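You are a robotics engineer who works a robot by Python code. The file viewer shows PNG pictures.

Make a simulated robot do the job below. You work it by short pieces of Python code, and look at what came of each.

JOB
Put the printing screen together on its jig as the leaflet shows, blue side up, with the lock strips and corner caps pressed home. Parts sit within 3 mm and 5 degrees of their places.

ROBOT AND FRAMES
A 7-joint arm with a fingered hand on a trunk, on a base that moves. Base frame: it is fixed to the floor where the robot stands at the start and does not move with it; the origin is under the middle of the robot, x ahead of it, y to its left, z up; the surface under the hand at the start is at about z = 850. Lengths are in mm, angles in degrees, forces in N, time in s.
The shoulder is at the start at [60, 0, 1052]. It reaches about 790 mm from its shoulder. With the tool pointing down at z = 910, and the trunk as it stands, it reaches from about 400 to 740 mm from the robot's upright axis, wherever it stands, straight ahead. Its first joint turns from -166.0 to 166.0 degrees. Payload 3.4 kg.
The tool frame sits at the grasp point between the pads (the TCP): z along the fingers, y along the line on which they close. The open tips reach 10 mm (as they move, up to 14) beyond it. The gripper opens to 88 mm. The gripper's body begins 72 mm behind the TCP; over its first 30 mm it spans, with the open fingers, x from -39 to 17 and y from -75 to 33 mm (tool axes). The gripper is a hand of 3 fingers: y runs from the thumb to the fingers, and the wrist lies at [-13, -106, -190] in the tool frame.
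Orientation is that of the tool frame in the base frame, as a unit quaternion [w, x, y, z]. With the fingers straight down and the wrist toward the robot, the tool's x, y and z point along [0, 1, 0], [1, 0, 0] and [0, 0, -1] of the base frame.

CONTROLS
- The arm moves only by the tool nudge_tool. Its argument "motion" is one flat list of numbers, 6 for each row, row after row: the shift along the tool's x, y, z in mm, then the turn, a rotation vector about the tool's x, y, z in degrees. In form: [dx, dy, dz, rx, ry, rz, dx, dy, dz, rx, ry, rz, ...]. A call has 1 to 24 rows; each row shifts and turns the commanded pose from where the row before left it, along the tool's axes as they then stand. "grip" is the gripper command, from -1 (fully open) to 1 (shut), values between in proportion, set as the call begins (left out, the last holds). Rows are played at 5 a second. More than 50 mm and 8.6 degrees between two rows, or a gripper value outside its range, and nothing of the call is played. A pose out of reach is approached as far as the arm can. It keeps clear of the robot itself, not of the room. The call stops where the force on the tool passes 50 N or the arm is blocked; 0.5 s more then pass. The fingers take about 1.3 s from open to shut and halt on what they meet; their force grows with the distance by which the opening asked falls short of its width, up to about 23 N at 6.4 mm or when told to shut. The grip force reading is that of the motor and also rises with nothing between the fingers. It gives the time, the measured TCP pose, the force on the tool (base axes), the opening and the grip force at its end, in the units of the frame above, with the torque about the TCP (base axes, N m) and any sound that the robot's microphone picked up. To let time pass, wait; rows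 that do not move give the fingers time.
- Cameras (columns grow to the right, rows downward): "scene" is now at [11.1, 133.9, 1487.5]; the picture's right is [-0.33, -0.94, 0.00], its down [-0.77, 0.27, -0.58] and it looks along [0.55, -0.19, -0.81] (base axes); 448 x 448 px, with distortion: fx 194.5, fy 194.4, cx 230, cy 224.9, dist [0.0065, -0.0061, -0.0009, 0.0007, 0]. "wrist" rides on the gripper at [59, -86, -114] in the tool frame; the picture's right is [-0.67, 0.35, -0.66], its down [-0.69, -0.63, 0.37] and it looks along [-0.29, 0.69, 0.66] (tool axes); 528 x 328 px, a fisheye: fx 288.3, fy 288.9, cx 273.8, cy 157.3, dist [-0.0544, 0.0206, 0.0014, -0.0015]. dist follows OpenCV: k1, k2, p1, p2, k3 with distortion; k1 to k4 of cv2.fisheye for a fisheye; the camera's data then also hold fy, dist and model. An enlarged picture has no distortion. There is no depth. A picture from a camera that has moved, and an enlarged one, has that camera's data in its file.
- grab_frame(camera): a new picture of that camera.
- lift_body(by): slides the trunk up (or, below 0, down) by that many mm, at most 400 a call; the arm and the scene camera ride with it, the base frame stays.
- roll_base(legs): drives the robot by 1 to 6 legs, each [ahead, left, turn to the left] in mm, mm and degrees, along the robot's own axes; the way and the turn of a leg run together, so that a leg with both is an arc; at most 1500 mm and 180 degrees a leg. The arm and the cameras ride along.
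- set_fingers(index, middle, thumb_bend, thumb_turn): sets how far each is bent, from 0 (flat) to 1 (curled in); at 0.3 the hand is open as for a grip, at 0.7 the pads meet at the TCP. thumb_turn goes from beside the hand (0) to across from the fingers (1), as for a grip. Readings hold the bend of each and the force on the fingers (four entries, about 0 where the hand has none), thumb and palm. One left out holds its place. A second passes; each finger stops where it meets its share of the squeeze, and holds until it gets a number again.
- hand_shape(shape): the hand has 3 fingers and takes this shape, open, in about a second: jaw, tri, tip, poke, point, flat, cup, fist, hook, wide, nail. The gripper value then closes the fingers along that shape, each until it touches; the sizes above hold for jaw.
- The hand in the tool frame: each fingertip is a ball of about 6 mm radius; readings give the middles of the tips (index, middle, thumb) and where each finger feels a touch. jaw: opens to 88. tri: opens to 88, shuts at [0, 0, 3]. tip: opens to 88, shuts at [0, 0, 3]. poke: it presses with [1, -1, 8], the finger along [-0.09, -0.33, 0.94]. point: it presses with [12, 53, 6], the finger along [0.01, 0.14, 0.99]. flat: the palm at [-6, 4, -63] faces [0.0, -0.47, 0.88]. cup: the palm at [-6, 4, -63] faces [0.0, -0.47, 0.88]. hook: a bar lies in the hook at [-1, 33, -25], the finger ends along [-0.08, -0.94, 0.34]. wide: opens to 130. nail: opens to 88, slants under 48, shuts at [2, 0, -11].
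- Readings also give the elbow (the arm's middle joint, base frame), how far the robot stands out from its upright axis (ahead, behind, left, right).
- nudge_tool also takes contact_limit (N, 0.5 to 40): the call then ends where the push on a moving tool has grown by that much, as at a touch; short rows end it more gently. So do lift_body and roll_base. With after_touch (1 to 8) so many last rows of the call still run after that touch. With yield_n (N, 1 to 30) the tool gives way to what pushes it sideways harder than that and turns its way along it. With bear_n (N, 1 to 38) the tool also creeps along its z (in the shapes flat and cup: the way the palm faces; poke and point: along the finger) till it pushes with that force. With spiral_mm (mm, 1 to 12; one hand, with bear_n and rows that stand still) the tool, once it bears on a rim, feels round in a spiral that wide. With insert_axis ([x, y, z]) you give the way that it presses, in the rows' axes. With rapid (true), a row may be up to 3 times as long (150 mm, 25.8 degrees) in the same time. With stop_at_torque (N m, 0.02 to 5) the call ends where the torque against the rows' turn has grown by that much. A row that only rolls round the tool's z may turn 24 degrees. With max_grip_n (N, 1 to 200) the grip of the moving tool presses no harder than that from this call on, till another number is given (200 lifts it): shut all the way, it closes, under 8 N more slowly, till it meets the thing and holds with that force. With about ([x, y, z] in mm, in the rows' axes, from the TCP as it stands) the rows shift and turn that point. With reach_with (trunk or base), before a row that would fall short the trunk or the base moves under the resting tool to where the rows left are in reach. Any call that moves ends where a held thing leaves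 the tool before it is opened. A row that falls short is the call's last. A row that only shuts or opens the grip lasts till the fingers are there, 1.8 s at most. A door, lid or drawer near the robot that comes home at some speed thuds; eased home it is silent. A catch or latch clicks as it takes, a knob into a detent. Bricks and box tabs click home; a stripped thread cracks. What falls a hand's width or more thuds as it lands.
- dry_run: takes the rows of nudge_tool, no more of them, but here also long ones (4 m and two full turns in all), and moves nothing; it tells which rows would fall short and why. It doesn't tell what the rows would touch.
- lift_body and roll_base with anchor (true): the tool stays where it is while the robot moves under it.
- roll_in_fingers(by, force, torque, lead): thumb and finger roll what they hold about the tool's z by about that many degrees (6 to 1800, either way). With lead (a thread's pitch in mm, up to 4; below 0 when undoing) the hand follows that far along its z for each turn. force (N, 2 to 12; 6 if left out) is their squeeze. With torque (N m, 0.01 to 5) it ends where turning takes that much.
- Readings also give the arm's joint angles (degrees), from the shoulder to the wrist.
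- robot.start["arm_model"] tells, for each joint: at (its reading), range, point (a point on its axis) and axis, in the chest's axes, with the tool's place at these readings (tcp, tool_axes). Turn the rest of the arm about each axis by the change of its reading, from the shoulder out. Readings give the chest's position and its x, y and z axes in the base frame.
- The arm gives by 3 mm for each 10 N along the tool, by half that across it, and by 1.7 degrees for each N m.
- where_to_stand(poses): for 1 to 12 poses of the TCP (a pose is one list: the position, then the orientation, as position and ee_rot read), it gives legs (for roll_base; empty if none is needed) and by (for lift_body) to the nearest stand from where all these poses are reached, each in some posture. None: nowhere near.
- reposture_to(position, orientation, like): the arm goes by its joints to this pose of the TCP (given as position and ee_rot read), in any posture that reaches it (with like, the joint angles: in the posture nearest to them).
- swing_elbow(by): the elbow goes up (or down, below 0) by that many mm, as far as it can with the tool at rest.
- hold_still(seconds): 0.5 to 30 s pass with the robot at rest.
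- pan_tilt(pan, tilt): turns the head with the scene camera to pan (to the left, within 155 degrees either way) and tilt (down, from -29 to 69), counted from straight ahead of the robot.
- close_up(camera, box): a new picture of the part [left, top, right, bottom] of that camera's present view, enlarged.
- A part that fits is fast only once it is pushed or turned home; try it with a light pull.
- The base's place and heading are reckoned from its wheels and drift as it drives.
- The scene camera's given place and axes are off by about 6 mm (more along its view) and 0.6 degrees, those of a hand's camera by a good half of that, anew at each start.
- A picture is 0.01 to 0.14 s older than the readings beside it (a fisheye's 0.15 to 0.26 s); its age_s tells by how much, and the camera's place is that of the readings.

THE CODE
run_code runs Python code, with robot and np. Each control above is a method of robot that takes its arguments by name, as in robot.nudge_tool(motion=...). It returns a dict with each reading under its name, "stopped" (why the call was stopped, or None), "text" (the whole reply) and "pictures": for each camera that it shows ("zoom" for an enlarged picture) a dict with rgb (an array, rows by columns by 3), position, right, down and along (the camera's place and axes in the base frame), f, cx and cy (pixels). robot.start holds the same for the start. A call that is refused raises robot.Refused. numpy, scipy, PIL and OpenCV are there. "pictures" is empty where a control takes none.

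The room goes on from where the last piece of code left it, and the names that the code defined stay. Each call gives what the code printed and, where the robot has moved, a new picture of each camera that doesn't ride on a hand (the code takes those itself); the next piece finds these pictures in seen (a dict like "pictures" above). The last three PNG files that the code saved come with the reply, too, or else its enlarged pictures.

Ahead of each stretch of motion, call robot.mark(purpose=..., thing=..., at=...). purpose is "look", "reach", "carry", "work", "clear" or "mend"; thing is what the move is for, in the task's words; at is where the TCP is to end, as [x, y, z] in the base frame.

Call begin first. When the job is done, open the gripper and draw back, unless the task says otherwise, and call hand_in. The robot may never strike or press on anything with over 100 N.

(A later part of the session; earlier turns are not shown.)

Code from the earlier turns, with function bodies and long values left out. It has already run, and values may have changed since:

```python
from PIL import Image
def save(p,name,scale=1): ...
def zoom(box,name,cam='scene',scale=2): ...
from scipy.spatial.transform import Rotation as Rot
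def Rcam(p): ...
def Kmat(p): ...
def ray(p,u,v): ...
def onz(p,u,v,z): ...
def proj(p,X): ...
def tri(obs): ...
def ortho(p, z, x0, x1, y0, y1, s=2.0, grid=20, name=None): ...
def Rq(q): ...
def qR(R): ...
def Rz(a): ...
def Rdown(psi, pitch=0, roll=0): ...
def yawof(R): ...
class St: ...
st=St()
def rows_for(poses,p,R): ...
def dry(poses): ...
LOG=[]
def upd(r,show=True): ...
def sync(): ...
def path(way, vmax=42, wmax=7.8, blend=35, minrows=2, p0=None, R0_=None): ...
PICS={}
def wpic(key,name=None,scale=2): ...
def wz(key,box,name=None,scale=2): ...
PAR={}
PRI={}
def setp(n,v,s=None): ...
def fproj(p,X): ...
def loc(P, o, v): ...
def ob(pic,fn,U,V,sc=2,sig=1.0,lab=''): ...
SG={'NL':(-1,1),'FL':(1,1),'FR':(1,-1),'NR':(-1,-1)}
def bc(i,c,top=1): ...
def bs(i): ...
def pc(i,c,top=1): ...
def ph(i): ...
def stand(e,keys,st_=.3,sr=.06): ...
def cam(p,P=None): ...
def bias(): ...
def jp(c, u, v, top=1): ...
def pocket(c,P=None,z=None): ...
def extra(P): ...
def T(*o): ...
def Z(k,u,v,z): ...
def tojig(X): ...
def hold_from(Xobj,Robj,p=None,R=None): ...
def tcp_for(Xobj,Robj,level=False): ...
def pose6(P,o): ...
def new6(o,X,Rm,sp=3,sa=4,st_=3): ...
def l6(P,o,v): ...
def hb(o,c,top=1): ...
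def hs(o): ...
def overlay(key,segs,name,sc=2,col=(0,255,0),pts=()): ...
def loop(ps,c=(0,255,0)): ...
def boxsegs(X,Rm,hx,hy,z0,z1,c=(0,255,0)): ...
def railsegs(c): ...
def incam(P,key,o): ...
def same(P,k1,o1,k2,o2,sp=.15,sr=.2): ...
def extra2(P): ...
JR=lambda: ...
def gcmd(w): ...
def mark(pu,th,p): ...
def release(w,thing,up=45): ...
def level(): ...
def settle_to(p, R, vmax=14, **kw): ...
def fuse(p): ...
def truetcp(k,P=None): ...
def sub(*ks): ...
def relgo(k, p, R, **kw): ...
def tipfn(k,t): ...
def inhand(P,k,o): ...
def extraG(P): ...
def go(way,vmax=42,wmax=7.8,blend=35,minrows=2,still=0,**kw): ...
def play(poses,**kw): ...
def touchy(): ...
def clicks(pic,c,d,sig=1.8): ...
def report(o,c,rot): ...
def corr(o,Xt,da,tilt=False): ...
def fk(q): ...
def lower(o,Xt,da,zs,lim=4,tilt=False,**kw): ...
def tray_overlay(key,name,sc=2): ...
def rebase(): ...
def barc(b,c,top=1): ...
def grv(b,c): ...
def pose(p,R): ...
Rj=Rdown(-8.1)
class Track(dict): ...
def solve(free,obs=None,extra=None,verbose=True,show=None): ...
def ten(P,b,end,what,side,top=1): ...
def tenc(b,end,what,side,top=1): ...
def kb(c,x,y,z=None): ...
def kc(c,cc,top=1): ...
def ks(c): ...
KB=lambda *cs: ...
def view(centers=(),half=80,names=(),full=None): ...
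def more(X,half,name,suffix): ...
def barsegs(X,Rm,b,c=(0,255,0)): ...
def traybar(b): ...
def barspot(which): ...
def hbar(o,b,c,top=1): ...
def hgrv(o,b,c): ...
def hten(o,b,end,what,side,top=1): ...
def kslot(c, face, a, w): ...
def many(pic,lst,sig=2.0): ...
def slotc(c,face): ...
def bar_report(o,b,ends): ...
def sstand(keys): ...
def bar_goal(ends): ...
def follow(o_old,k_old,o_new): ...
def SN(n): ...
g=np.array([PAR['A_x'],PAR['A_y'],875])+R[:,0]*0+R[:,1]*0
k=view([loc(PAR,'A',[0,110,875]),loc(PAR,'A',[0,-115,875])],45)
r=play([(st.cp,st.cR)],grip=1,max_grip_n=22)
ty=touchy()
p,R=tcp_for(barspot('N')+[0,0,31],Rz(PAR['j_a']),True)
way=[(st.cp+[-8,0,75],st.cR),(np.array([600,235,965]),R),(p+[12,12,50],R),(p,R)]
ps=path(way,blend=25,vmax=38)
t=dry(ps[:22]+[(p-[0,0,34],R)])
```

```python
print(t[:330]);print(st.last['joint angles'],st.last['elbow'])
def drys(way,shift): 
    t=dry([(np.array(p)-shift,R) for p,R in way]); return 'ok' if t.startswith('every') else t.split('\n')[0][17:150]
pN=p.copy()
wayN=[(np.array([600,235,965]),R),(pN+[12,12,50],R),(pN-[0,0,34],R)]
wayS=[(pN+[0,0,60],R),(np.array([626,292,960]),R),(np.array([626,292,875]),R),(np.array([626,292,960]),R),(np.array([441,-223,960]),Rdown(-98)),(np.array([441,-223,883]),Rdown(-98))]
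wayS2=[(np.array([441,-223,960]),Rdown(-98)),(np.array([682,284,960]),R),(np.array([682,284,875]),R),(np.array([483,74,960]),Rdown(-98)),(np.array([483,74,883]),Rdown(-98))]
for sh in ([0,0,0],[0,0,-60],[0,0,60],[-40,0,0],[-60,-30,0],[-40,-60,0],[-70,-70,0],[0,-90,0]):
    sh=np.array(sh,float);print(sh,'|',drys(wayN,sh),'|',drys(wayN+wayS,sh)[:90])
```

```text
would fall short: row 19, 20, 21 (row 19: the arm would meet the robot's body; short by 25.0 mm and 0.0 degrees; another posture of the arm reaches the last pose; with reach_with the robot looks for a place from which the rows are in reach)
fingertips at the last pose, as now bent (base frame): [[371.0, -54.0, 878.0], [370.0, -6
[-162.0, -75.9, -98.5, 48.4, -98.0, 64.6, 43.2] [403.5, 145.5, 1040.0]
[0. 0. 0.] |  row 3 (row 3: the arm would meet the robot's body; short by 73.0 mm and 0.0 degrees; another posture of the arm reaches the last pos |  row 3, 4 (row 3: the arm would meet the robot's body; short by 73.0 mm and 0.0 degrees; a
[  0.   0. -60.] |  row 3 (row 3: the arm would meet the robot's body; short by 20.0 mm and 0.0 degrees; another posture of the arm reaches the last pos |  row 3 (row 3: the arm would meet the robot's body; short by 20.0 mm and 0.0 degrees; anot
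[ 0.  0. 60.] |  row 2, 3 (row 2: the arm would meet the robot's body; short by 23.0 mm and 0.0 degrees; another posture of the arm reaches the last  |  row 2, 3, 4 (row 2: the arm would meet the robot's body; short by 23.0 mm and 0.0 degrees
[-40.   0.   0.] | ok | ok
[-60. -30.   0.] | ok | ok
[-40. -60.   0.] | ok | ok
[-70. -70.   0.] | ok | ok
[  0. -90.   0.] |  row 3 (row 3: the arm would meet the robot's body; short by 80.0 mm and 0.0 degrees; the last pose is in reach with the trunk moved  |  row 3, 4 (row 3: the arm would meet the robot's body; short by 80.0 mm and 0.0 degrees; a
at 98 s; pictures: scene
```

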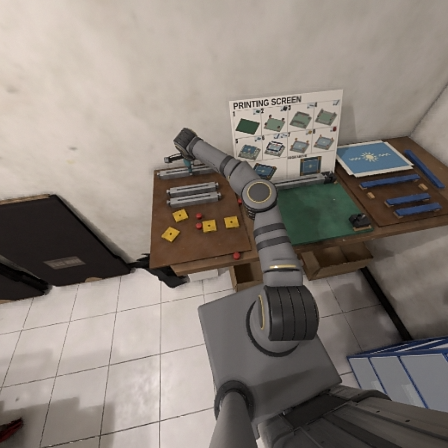

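```python
def roll(legs):
    b0=np.array(st.last['robot x, y, heading'],float)
    r=robot.roll_base(legs=legs); b1=np.array(r['robot x, y, heading'],float)
    Q=Rz(b1[2]-b0[2]); st.cp=Q@(st.cp-[b0[0],b0[1],0])+[b1[0],b1[1],0]; st.cR=Q@st.cR
    upd(r); print('base',b1,r['joint angles']); return r
mark('carry','long bar',pN)
go([(st.cp+[-8,0,75],st.cR),(np.array([615,240,965]),R)],blend=25,vmax=38)
roll([[-75,-60,0]])
way=[(pN+[12,12,50],R),(pN,R)]
ps=path(way,blend=25,vmax=38);t=dry(ps+[(pN-[0,0,34],R)]);print(t[:300]);assert t.startswith('every')
go(way,blend=25,still=1,vmax=38);print(st.last['joint angles'],st.last['elbow'])
k=view([pocket('NL')+[0,-18,26],pocket('NR')+[0,18,26]],[45,45],['a.png','b.png'])
```

```text
t 100.3 stop: None | p [615.3 240.2 965.7] yaw -8.0 tz [-0.2  0.2] | F [-0.3, 0.0, -2.0] T [0.01, 0.0, 0.03] w 19.7 g 22.5 | cmd-meas [-0.3 -0.2 -0.7]
    ['touch: [[4.7, 13.1, 3.5], [-9.9, 13.1, 2.7], [-0.7, -17.0, 2.0]]', "joints allow a turn about the tool's z of: [80.0, -130.0]"]
t 101.7 stop: None | p [538.5 181.5 966.3] yaw -7.9 tz [-0.2  0.3] | F [0.2, 0.6, -1.5] T [-0.02, -0.03, 0.01] w 19.7 g 21.5 | cmd-meas [ 0.2 -7.2 -1.3]
    ['touch: [[3.5, 13.4, 3.9], [-10.5, 12.3, 3.2], [0.2, -16.3, 1.5]]']
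base [ 15.5 127.9   0. ] [-120.9, -59.7, -76.6, 105.9, -89.3, 74.6, 62.9]
every row is in reach
fingertips at the last pose, as now bent (base frame): [[374.0, -50.0, 878.0], [372.0, -65.0, 879.0], [337.0, -50.0, 880.0]]
t 105.1 stop: None | p [357.2 -52.9 917.2] yaw -7.5 tz [0.2 0.3] | F [1.2, -0.3, -1.5] T [-0.02, 0.0, 0.0] w 19.7 g 21.7 | cmd-meas [-2.  -5.8 -1.7]
    ['touch: [[4.4, 13.0, 4.1], [-10.8, 13.4, 2.8], [0.4, -17.2, 2.0]]', "joints allow a turn about the tool's z of: [230.0, -190.0]"]
[-47.0, -67.0, -67.0, 135.7, -68.3, 52.8, 18.1] [-60.9, -60.8, 1098.7]
view w32
at 105 s; pictures: scene, a.png, b.png
```

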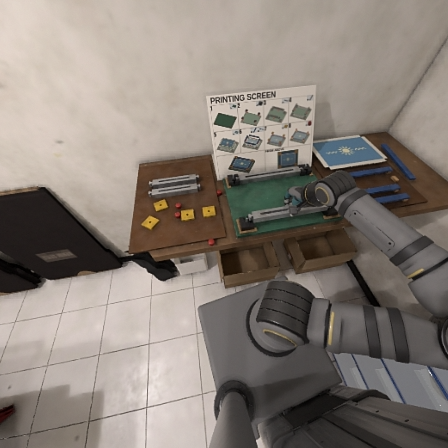

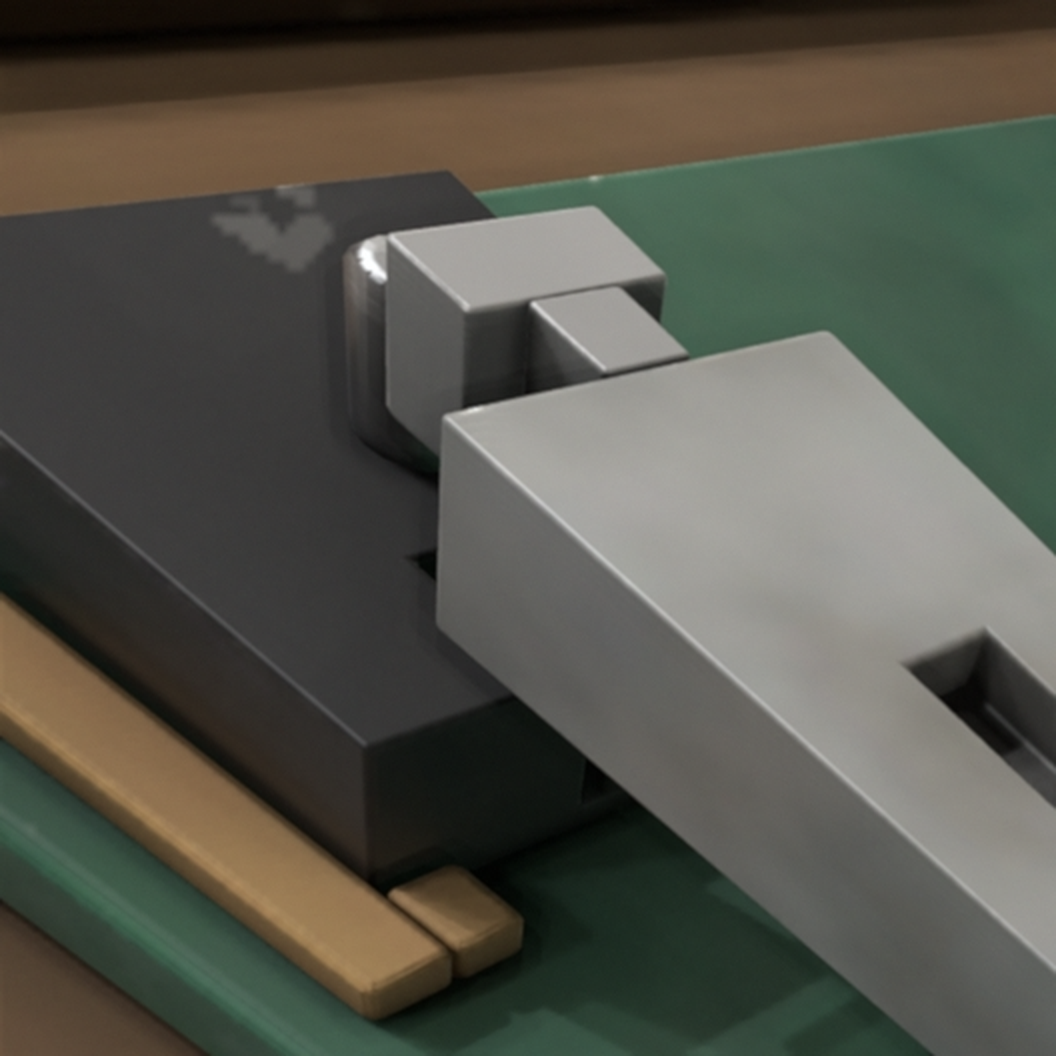

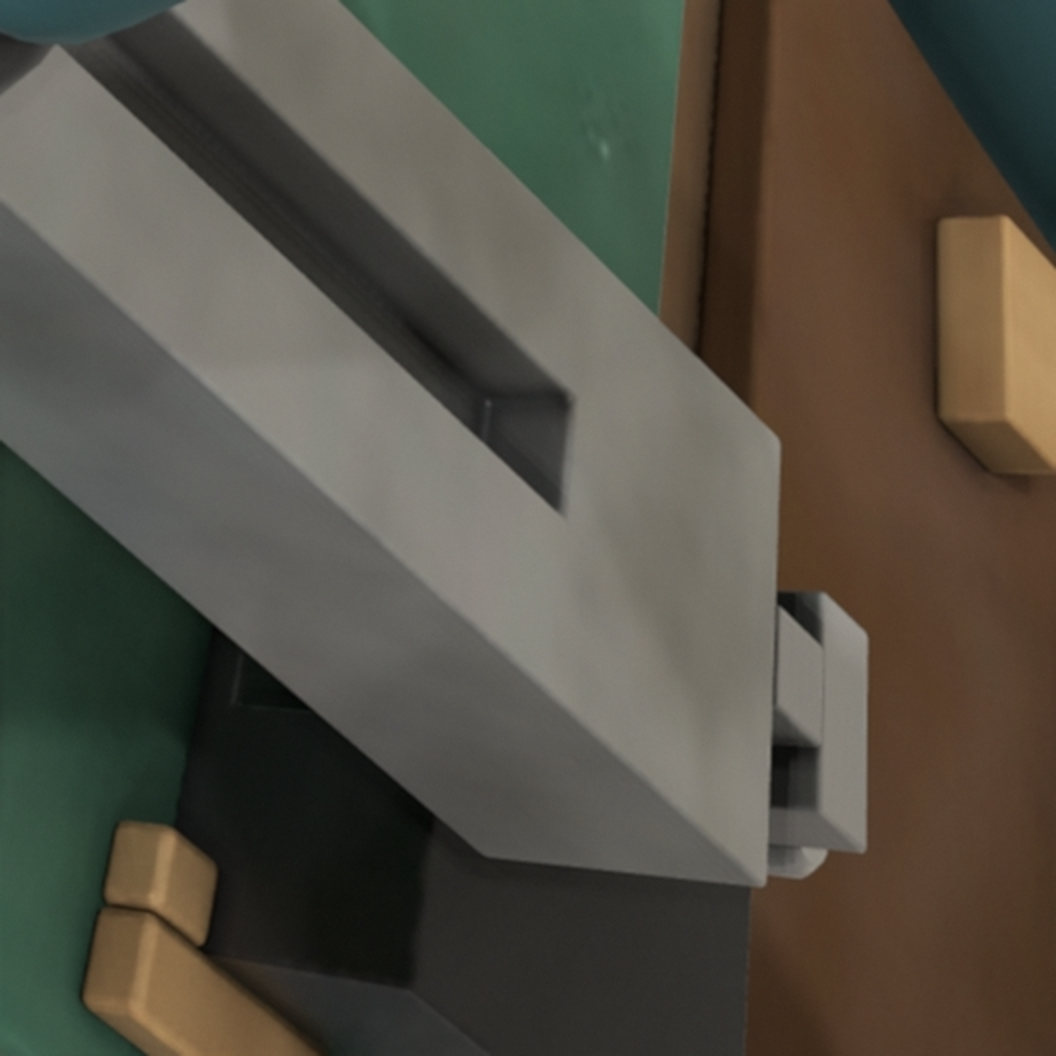

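```python
def szoom(key,X,half,name):
    S=dict(robot.grab_frame(camera='scene')['pictures']['scene'],kind='s'); c=proj(cam(S),X)[0]
    PICS[key]=dict(zoom([int(t) for t in (c[0]-half,c[1]-half,c[0]+half,c[1]+half)],name),kind='s')
szoom('t11',pocket('NL')+[0,-18,26],16,'a.png');szoom('t12',pocket('NR')+[0,18,26],16,'b.png')
more(pocket('NR')+[-10,0,20],30,'c.png','c')
```

```text
at 105 s; pictures: a.png, b.png, c.png
```

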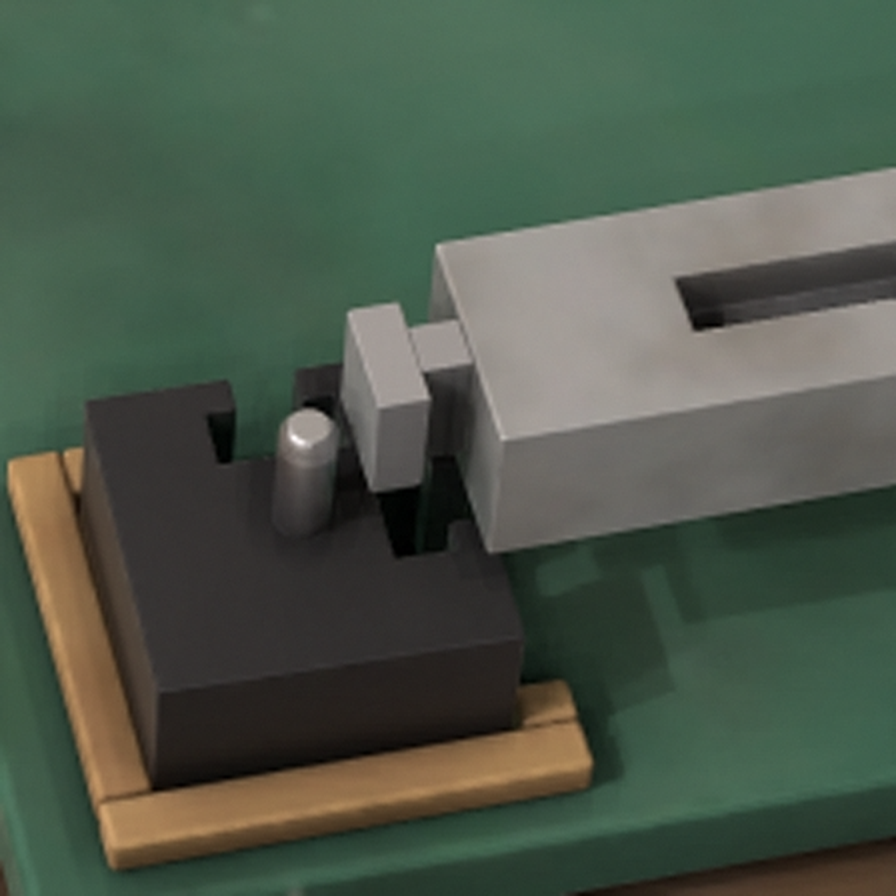

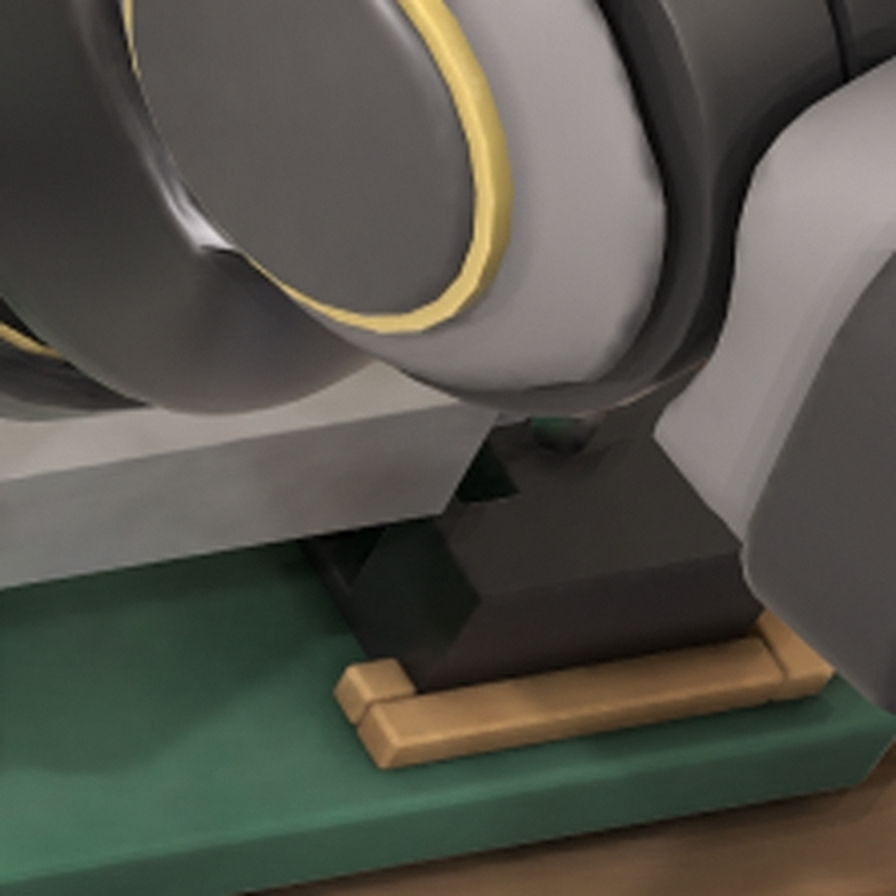

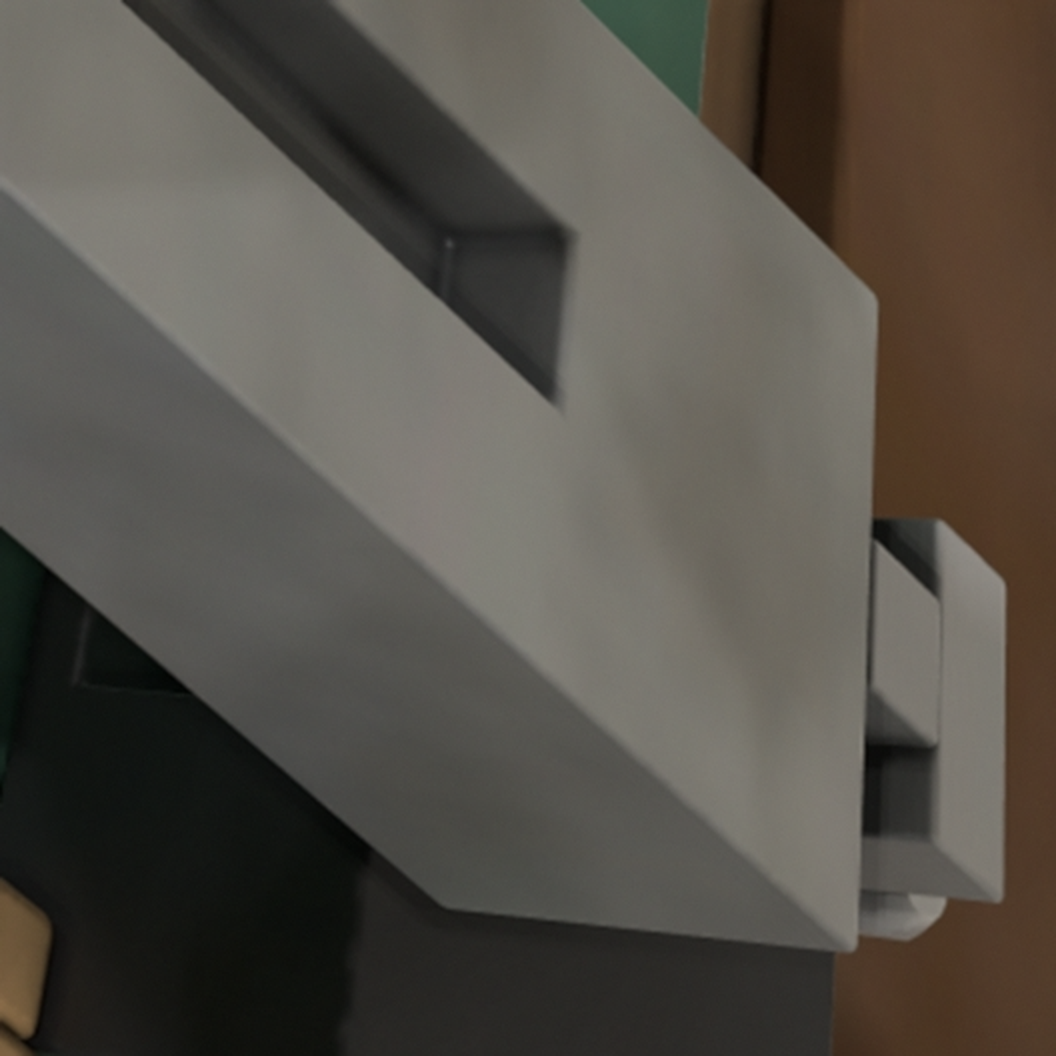

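```python
for n in ('dx','dy'): PRI[st.e+'_'+n]=(0,3)
PRI[st.e+'_rz']=(0,.3)
SS2=sstand(['t11','t12'])
for n in SS2[:2]: PRI[n]=(0,3)
PRI[SS2[5]]=(0,.3)
C1=new6('n1',st.p+st.R@st.hp,st.R@st.hR,sp=8,st_=5)
many('w32a',[(kc('NL','FL'),(448,171)),(kc('NL','NR'),(366,745)),(kslot('NL','y',1,-3),(405,559)),(jp('NL','O','e'),(365,985)),(jp('NL','N','i'),(455,867)),(jp('NL','N','e'),(523,922)),
 (hbar('n1','A','NL'),(442,416)),(hbar('n1','A','FL'),(826,330)),(hbar('n1','A','NL',0),(437,624)),(hten('n1','A',1,'out',-1),(388,235)),(hten('n1','A',1,'out',1),(594,206)),(hten('n1','A',1,'in',1),(665,273)),(hten('n1','A',1,'in',-1),(466,308)),(hten('n1','A',1,'out',-1,0),(387,404)),(hgrv('n1','A','NL'),(900,663)),(hgrv('n1','A','FL'),(989,627))])
many('w32b',[(kc('NR','FL'),(411,990)),(jp('NR','N','e'),(166,826)),(jp('NR','N','i'),(217,868)),(jp('NR','I','i'),(206,946)),(jp('NR','O','e'),(133,1015)),
 (hbar('n1','A','FR'),(780,441)),(hbar('n1','A','NR'),(765,887)),(hbar('n1','A','NR',0),(485,857)),(hgrv('n1','A','FR'),(574,392)),(hgrv('n1','A','NR'),(565,518)),(hten('n1','A',-1,'out',1),(868,636)),(hten('n1','A',-1,'out',-1),(866,853)),(hten('n1','A',-1,'in',1),(822,592)),(hten('n1','A',-1,'in',-1),(818,808))])
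many('t11',[(kc('NL','FL'),(87,402)),(kc('NL','NL'),(160,691)),(kc('NL','NR'),(524,637)),(ks('NL'),(310,427)),(kslot('NL','x',1,3),(220,463)),(kslot('NL','x','f',4),(229,380)),(kslot('NL','y',1,-3),(397,557)),(jp('NL','O','O'),(107,850)),(jp('NL','O','e'),(590,757)),(jp('NL','e','O'),(7,461)),
 (hbar('n1','A','FL'),(438,244)),(hbar('n1','A','NL'),(505,440)),(hbar('n1','A','NL',0),(491,553)),(hten('n1','A',1,'out',1),(349,310)),(hten('n1','A',1,'in',1),(398,303)),(hten('n1','A',1,'out',-1),(380,408)),(hten('n1','A',1,'in',-1),(430,401)),(hten('n1','A',1,'out',-1,0),(372,492)),(hgrv('n1','A','FL'),(674,279)),(hgrv('n1','A','NL'),(696,332))],1.3)
many('t12',[(kc('NR','FL'),(481,597)),(kslot('NR','x',1,3),(519,493)),(hbar('n1','A','NR',0),(443,513)),(jp('NR','N','e'),(352,664)),(jp('NR','N','i'),(397,657)),(jp('NR','O','e'),(392,741))],1.3)
s=solve(st.S+SS2+C1+KB('NL','NR'),sub('w32','t11','t12'),show=st.S+SS2+C1+KB('NL','NR'))
ENDS=[('NL','y'),('NR','x')]
bar_report('n1','A',ENDS);Xt,at=bar_goal(ENDS);print(Xt,at,pose6(PAR,'n1')[0]-Xt)
```

```text
e32_dx=-0.84(0.13), e32_dy=-1.47(0.19), e32_dz=-1.34(0.16), e32_rx=0.07(0.07), e32_ry=-0.03(0.07), e32_rz=0.06(0.06), es33_dx=-0.67(0.38), es33_dy=-1.66(0.42), es33_dz=-0.80(0.64), es33_rx=0.06(0.10), es33_ry=-0.01(0.11), es33_rz=0.03(0.08), n1_x=353.94(0.16), n1_y=-54.48(0.15), n1_z=899.48(0.16), n1_a=-8.19(0.06), n1_u=-0.23(0.07), n1_v=0.70(0.33), kNL_x=374.36(0.20), kNL_y=89.86(0.16), kNL_a=-9.23(0.22), kNR_x=331.61(0.28), kNR_y=-206.03(0.31), kNR_a=82.23(0.53)
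rms 0.69 [('t11', '8', [0.9, 2.9])]
NL tenon bottom - slot (jig axes) [0.65, 4.31, 12.2]
NR tenon bottom - slot (jig axes) [0.69, 3.14, 13.32]
tilt -0.23 0.7 in hand [-0.2 -2.  16.4]
[352.8 -58.1 868.5] -8.194431887238935 [ 1.1  3.6 31. ]
at 105 s; pictures: none, as the robot has not moved
```

```python
EP=np.array([-.8,-1.5,0])
lower('n1',Xt,PAR['n1_a']-at,[29,27,26,24.5,23,21.5,21.5],lim=2.5,tilt=True)
k=view([pocket('NL')+[0,-18,20],pocket('NR')+[0,18,20]],[45,45],['a.png','b.png'])
```

```text
t 106.7 stop: None | p [355.6 -55.6 908.5] yaw -7.3 tz [0.5 0.1] | F [0.1, -0.7, 0.2] T [0.0, 0.0, 0.02] w 19.5 g 22.1 | cmd-meas [-1.7 -6.7 -2.5]
    ['touch: [[7.6, 12.8, 4.3], [-9.7, 13.9, 4.2], [-0.6, -17.9, 2.5]]', "joints allow a turn about the tool's z of: [230.0, -190.0]"]
height over goal by reading 23.6
view w34
at 107 s; pictures: scene, a.png, b.png
```

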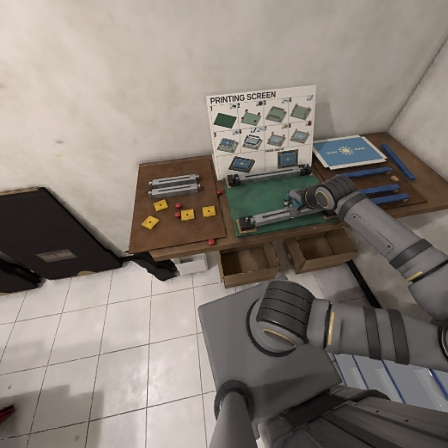

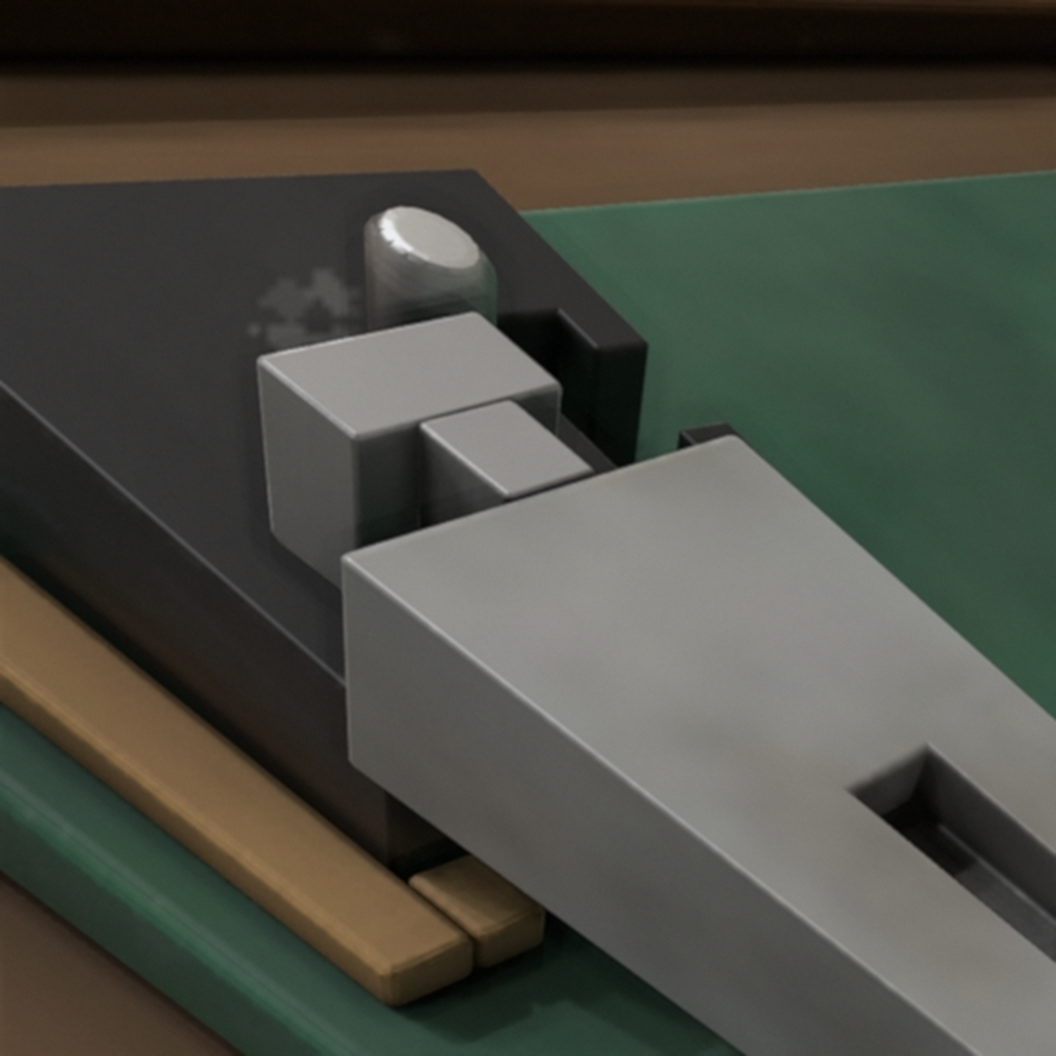

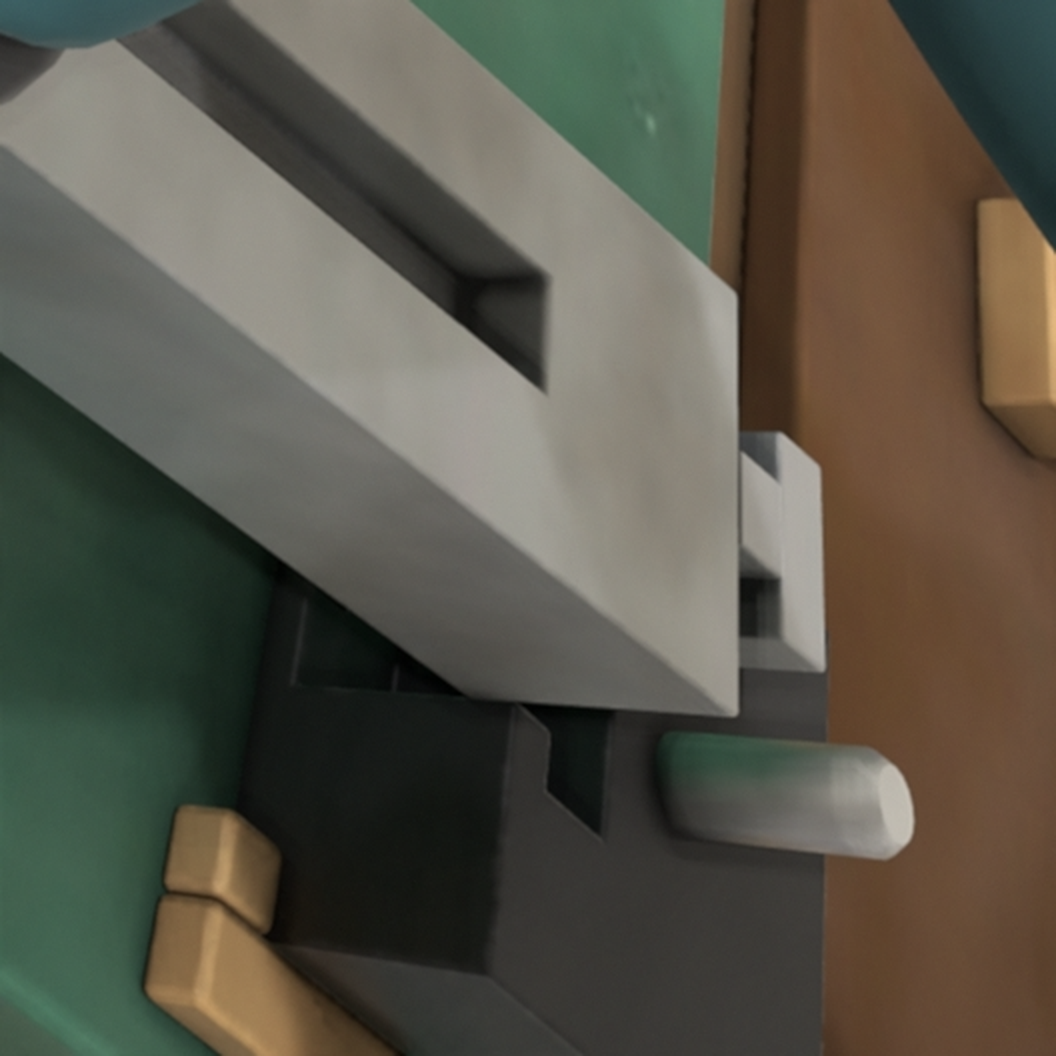

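```python
print(st.last['finger forces'],st.last['bend'],st.last['fingertips'],LOG[-2]['bend'],LOG[-2]['finger forces'],LOG[-2]['fingertips'])
C2=follow('n1','w32','n2');PRI['n2_a']=(PAR['n2_a'],10)
many('w34a',[(kc('NL','FL'),(476,169)),(ks('NL'),(432,238)),(kslot('NL','x','f',4),(648,345)),(kslot('NL','x',2,3),(558,311)),(kslot('NL','x',2,4),(598,350)),(kslot('NL','x','f',-4),(727,423)),(kslot('NL','x',2,-4),(679,432)),(jp('NL','O','e'),(388,971)),(jp('NL','N','e'),(544,912)),
 (hbar('n2','A','NL'),(343,557)),(hbar('n2','A','FL'),(735,434)),(hbar('n2','A','NL',0),(351,761)),(hten('n2','A',1,'out',-1),(258,358)),(hten('n2','A',1,'out',1),(475,311)),(hten('n2','A',1,'in',1),(561,386)),(hten('n2','A',1,'in',-1),(355,436)),(hten('n2','A',1,'out',-1,0),(272,531)),(hgrv('n2','A','NL'),(844,789)),(hgrv('n2','A','FL'),(930,743))])
many('w34b',[(kc('NR','FL'),(489,975)),(ks('NR'),(896,808)),(kslot('NR','x',1,3),(603,840)),(kslot('NR','x',2,3),(546,790)),(kslot('NR','x',2,4),(549,730)),(kslot('NR','x','f',4),(515,705)),(jp('NR','N','e'),(228,809)),(jp('NR','N','i'),(282,852)),(jp('NR','I','i'),(272,934)),(jp('NR','O','e'),(198,1003)),
 (hbar('n2','A','FR'),(739,295)),(hbar('n2','A','NR'),(739,717)),(hbar('n2','A','NR',0),(467,697)),(hgrv('n2','A','FR'),(551,276)),(hgrv('n2','A','NR'),(548,395)),(hten('n2','A',-1,'out',1),(821,468)),(hten('n2','A',-1,'out',-1),(825,671)),(hten('n2','A',-1,'in',1),(778,432)),(hten('n2','A',-1,'in',-1),(779,637))])
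s=solve(SN(32)+SS2+st.S+C1+C2+KB('NL','NR'),sub('w32','t11','t12','w34'),show=C2+KB('NL','NR'))
bar_report('n2','A',ENDS);Xt,at=bar_goal(ENDS);print(Xt,at,pose6(PAR,'n2')[0]-Xt)
for c in SG: print(c,tojig(hbar('n2','A',c,0)(PAR)))
```

```text
[14.4, 8.2, 0.0, 0.0, 22.6, 0.0] [0.61, 0.6, 0.6, 1.0] [[7.7, 15.5, 3.7], [-10.7, 17.0, 3.2], [-1.3, -19.7, 2.3]] [0.61, 0.6, 0.57, 1.0] [15.8, 6.4, 0.1, 0.0, 22.2, 0.0] [[4.4, 15.8, 4.2], [-9.5, 17.2, 2.6], [0.4, -20.5, 1.8]]
n2_x=352.81(0.20), n2_y=-57.25(0.28), n2_z=890.37(0.20), n2_a=-3.32(0.10), n2_u=0.82(0.14), n2_v=0.14(0.38), kNL_x=374.31(0.17), kNL_y=89.80(0.14), kNL_a=-9.30(0.20), kNR_x=331.64(0.19), kNR_y=-205.92(0.24), kNR_a=82.28(0.40)
rms 0.62 [('t11', '8', [0.7, 2.8])]
NL tenon bottom - slot (jig axes) [-11.67, 0.88, 5.6]
NR tenon bottom - slot (jig axes) [11.51, 0.51, 1.7]
tilt 0.82 0.14 in hand [ 0.4 -2.1 16.6]
[352.8 -58.  868.5] -8.18294045962864 [ 0.   0.8 21.9]
NL [-136.2  126.8  892.2]
FL [-106.6  129.2  892.2]
FR [ -85.3 -124.6  888.5]
NR [-114.9 -127.   888.6]
at 107 s; pictures: none, as the robot has not moved
```

```python
mark('mend','long bar',st.goal+[0,0,29])
play([(st.cp+[0,0,z],st.cR) for z in (3,7,7.5,7.5)])
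k=view([pocket('NL')+[0,-18,24],pocket('NR')+[0,18,24]],[45,45],['a.png','b.png'])
print(st.last['finger forces'],st.last['bend'],st.last['fingertips'])
```

```text
t 107.7 stop: None | p [356.6 -55.7 914.5] yaw -7.3 tz [0.5 0.1] | F [-0.7, 0.0, -1.3] T [-0.01, -0.01, -0.04] w 19.1 g 22.6 | cmd-meas [-2.7 -6.6 -1. ]
    ['touch: [[7.0, 13.2, 4.2], [-10.1, 13.8, 3.1], [1.7, -16.6, 3.3]]', "joints allow a turn about the tool's z of: [230.0, -190.0]"]
view w35
[15.6, 6.0, 0.1, 0.1, 21.6, 0.1] [0.61, 0.6, 0.57, 1.0] [[7.7, 15.5, 3.7], [-9.5, 15.3, 2.8], [1.6, -21.0, 2.1]]
at 108 s; pictures: scene, a.png, b.png
```

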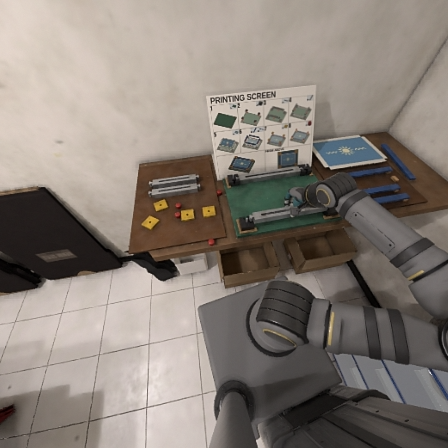

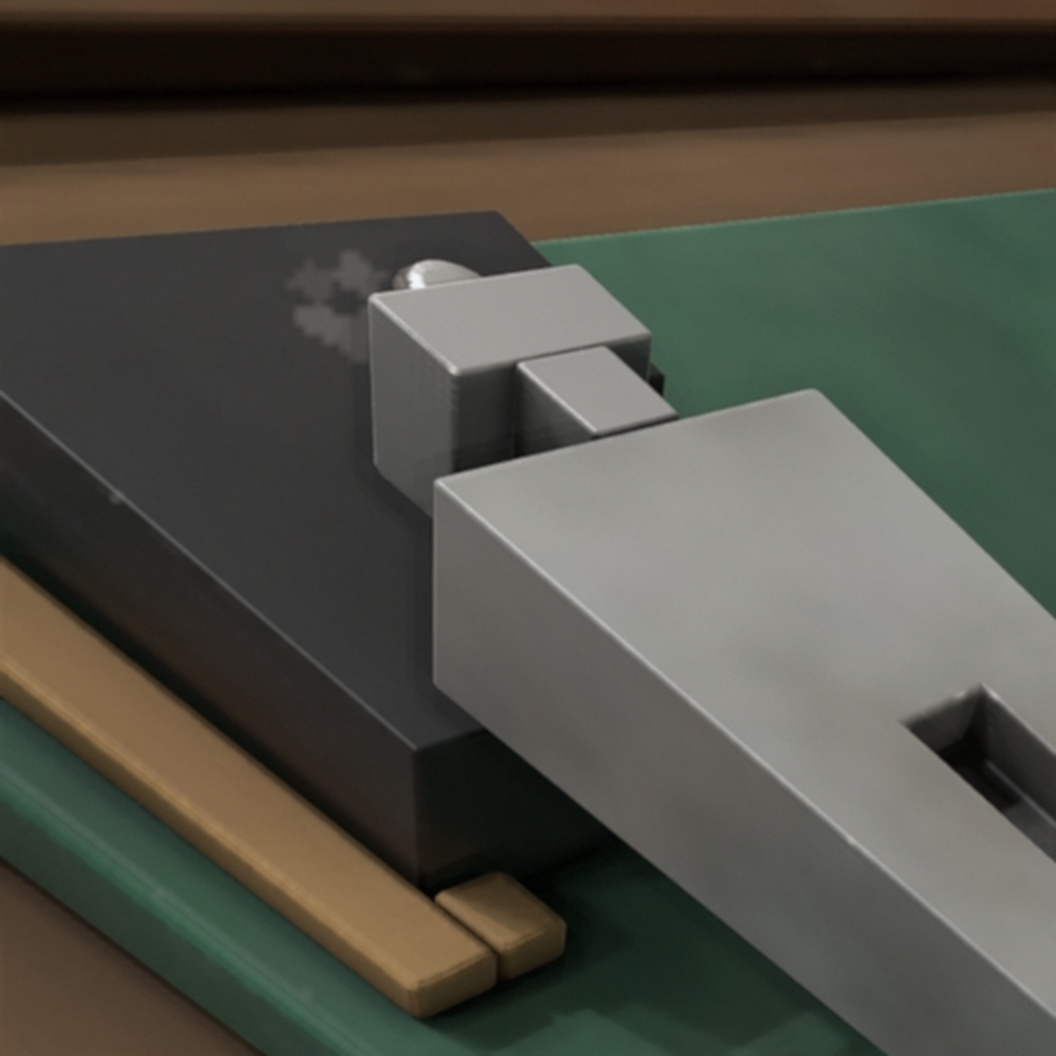

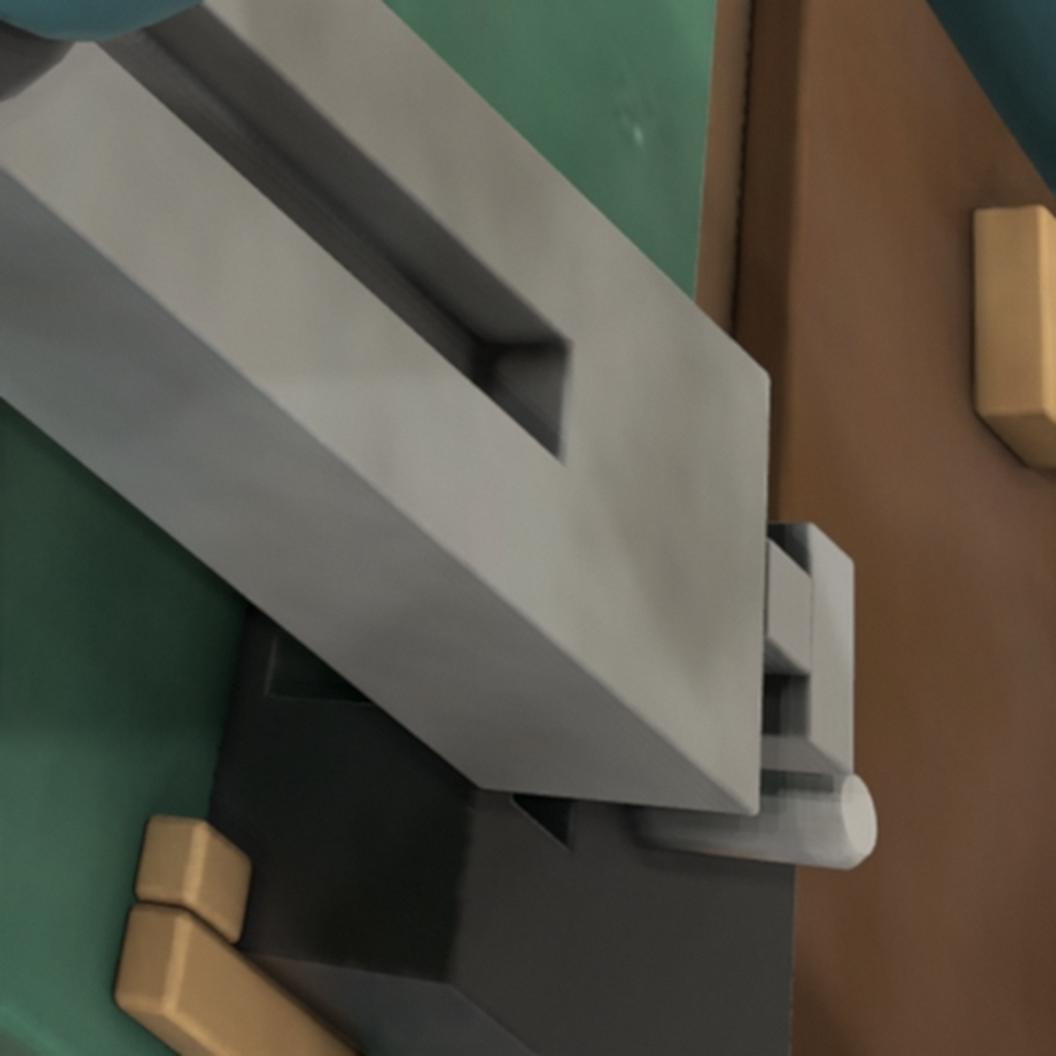

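```python
C3=follow('n1','w32','n3');PRI['n3_a']=(PAR['n3_a'],10)
many('w35a',[(kc('NL','FL'),(497,210)),(kc('NL','NR'),(416,751)),(jp('NL','O','e'),(415,985)),(jp('NL','N','e'),(566,927)),(jp('NL','N','i'),(500,871)),
 (hbar('n3','A','NL'),(435,481)),(hbar('n3','A','FL'),(813,388)),(hbar('n3','A','NL',0),(434,683)),(hten('n3','A',1,'out',-1),(370,296)),(hten('n3','A',1,'out',1),(579,264)),(hten('n3','A',1,'in',1),(652,334)),(hten('n3','A',1,'in',-1),(453,372)),(hten('n3','A',1,'out',-1,0),(374,462)),(hgrv('n3','A','NL'),(896,723)),(hgrv('n3','A','FL'),(982,682))])
many('w35b',[(kc('NR','FL'),(449,983)),(ks('NR'),(859,818)),(kslot('NR','x',1,3),(572,852)),(jp('NR','N','e'),(204,820)),(jp('NR','N','i'),(252,862)),(jp('NR','I','i'),(240,941)),(jp('NR','O','e'),(166,1012)),
 (hbar('n3','A','FR'),(771,374)),(hbar('n3','A','NR'),(758,815)),(hbar('n3','A','NR',0),(479,788)),(hgrv('n3','A','FR'),(573,341)),(hgrv('n3','A','NR'),(566,466)),(hten('n3','A',-1,'out',1),(854,562)),(hten('n3','A',-1,'in',1),(809,522)),(hten('n3','A',-1,'in',-1),(807,735))])
s=solve(SN(32)+SS2+SN(34)+st.S+C1+C2+C3+KB('NL','NR'),sub('w32','t11','t12','w34','w35'),show=C3+KB('NL','NR'))
bar_report('n3','A',ENDS);Xt,at=bar_goal(ENDS);print(Xt,at,pose6(PAR,'n3')[0]-Xt)
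print([tojig(kc('NL',c)(PAR)) for c in('FR','NR')],[tojig(kc('NR',c)(PAR)) for c in('FR','FL')])
```

```text
n3_x=353.41(0.20), n3_y=-55.27(0.28), n3_z=896.21(0.21), n3_a=-6.22(0.11), n3_u=0.64(0.15), n3_v=0.20(0.38), kNL_x=374.34(0.15), kNL_y=89.79(0.13), kNL_a=-9.25(0.17), kNR_x=331.57(0.16), kNR_y=-205.87(0.21), kNR_a=82.19(0.34)
rms 0.62 [('t11', '8', [0.7, 2.9])]
NL tenon bottom - slot (jig axes) [-4.48, 3.36, 11.01]
NR tenon bottom - slot (jig axes) [4.97, 2.12, 7.97]
tilt 0.64 0.2 in hand [ 1.7 -2.2 16.8]
[352.8 -58.  868.5] -8.201726904260852 [ 0.6  2.7 27.7]
[array([-88.9, 127.5, 892.3]), array([-132.4,  128.4,  892.3])] [array([ -89.1, -127.2,  892.3]), array([-132.6, -127.4,  892.3])]
at 108 s; pictures: none, as the robot has not moved
```

```python
def corr6(o,Xt,Rt):
    X,Rm=pose6(PAR,o); tp,tR=truetcp(st.k); Q=Rt@Rm.T
    return st.cp+(Q@(tp-X)+np.array(Xt)-tp), Q@st.cR
def Rxy(a,u=0,v=0): return Rz(a)@Rot.from_rotvec([u,v,0],degrees=True).as_matrix()
mark('carry','long bar',st.goal)
yv=JR()[:,1]; Rt=Rxy(at,1.1)
ps=[corr6('n3',Xt+yv*y+[0,0,z],Rt) for y,z in ((1.8,27),(1.5,26),(1.4,24.5),(1.4,23.2),(0,23.2),(-1.2,23.2),(-2.2,23.2),(-2.2,23.2))]
st.e0=st.cp-truetcp(st.k)[0]
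r=play(ps,contact_limit=3)
k=view([pocket('NL')+[0,-18,20],pocket('NR')+[0,18,20]],[45,45],['a.png','b.png'])
```

```text
t 109.5 stop: None | p [356.2 -60.8 911.6] yaw -9.7 tz [0.8 0.7] | F [0.7, 1.1, -1.9] T [-0.01, 0.04, 0.0] w 19.4 g 22.4 | cmd-meas [-3.4 -6.6 -2.7]
    ['touch: [[7.2, 12.9, 4.4], [-8.5, 13.0, 2.6], [1.6, -17.1, 1.4]]', "joints allow a turn about the tool's z of: [230.0, -190.0]"]
view w36
at 110 s; pictures: scene, a.png, b.png
```

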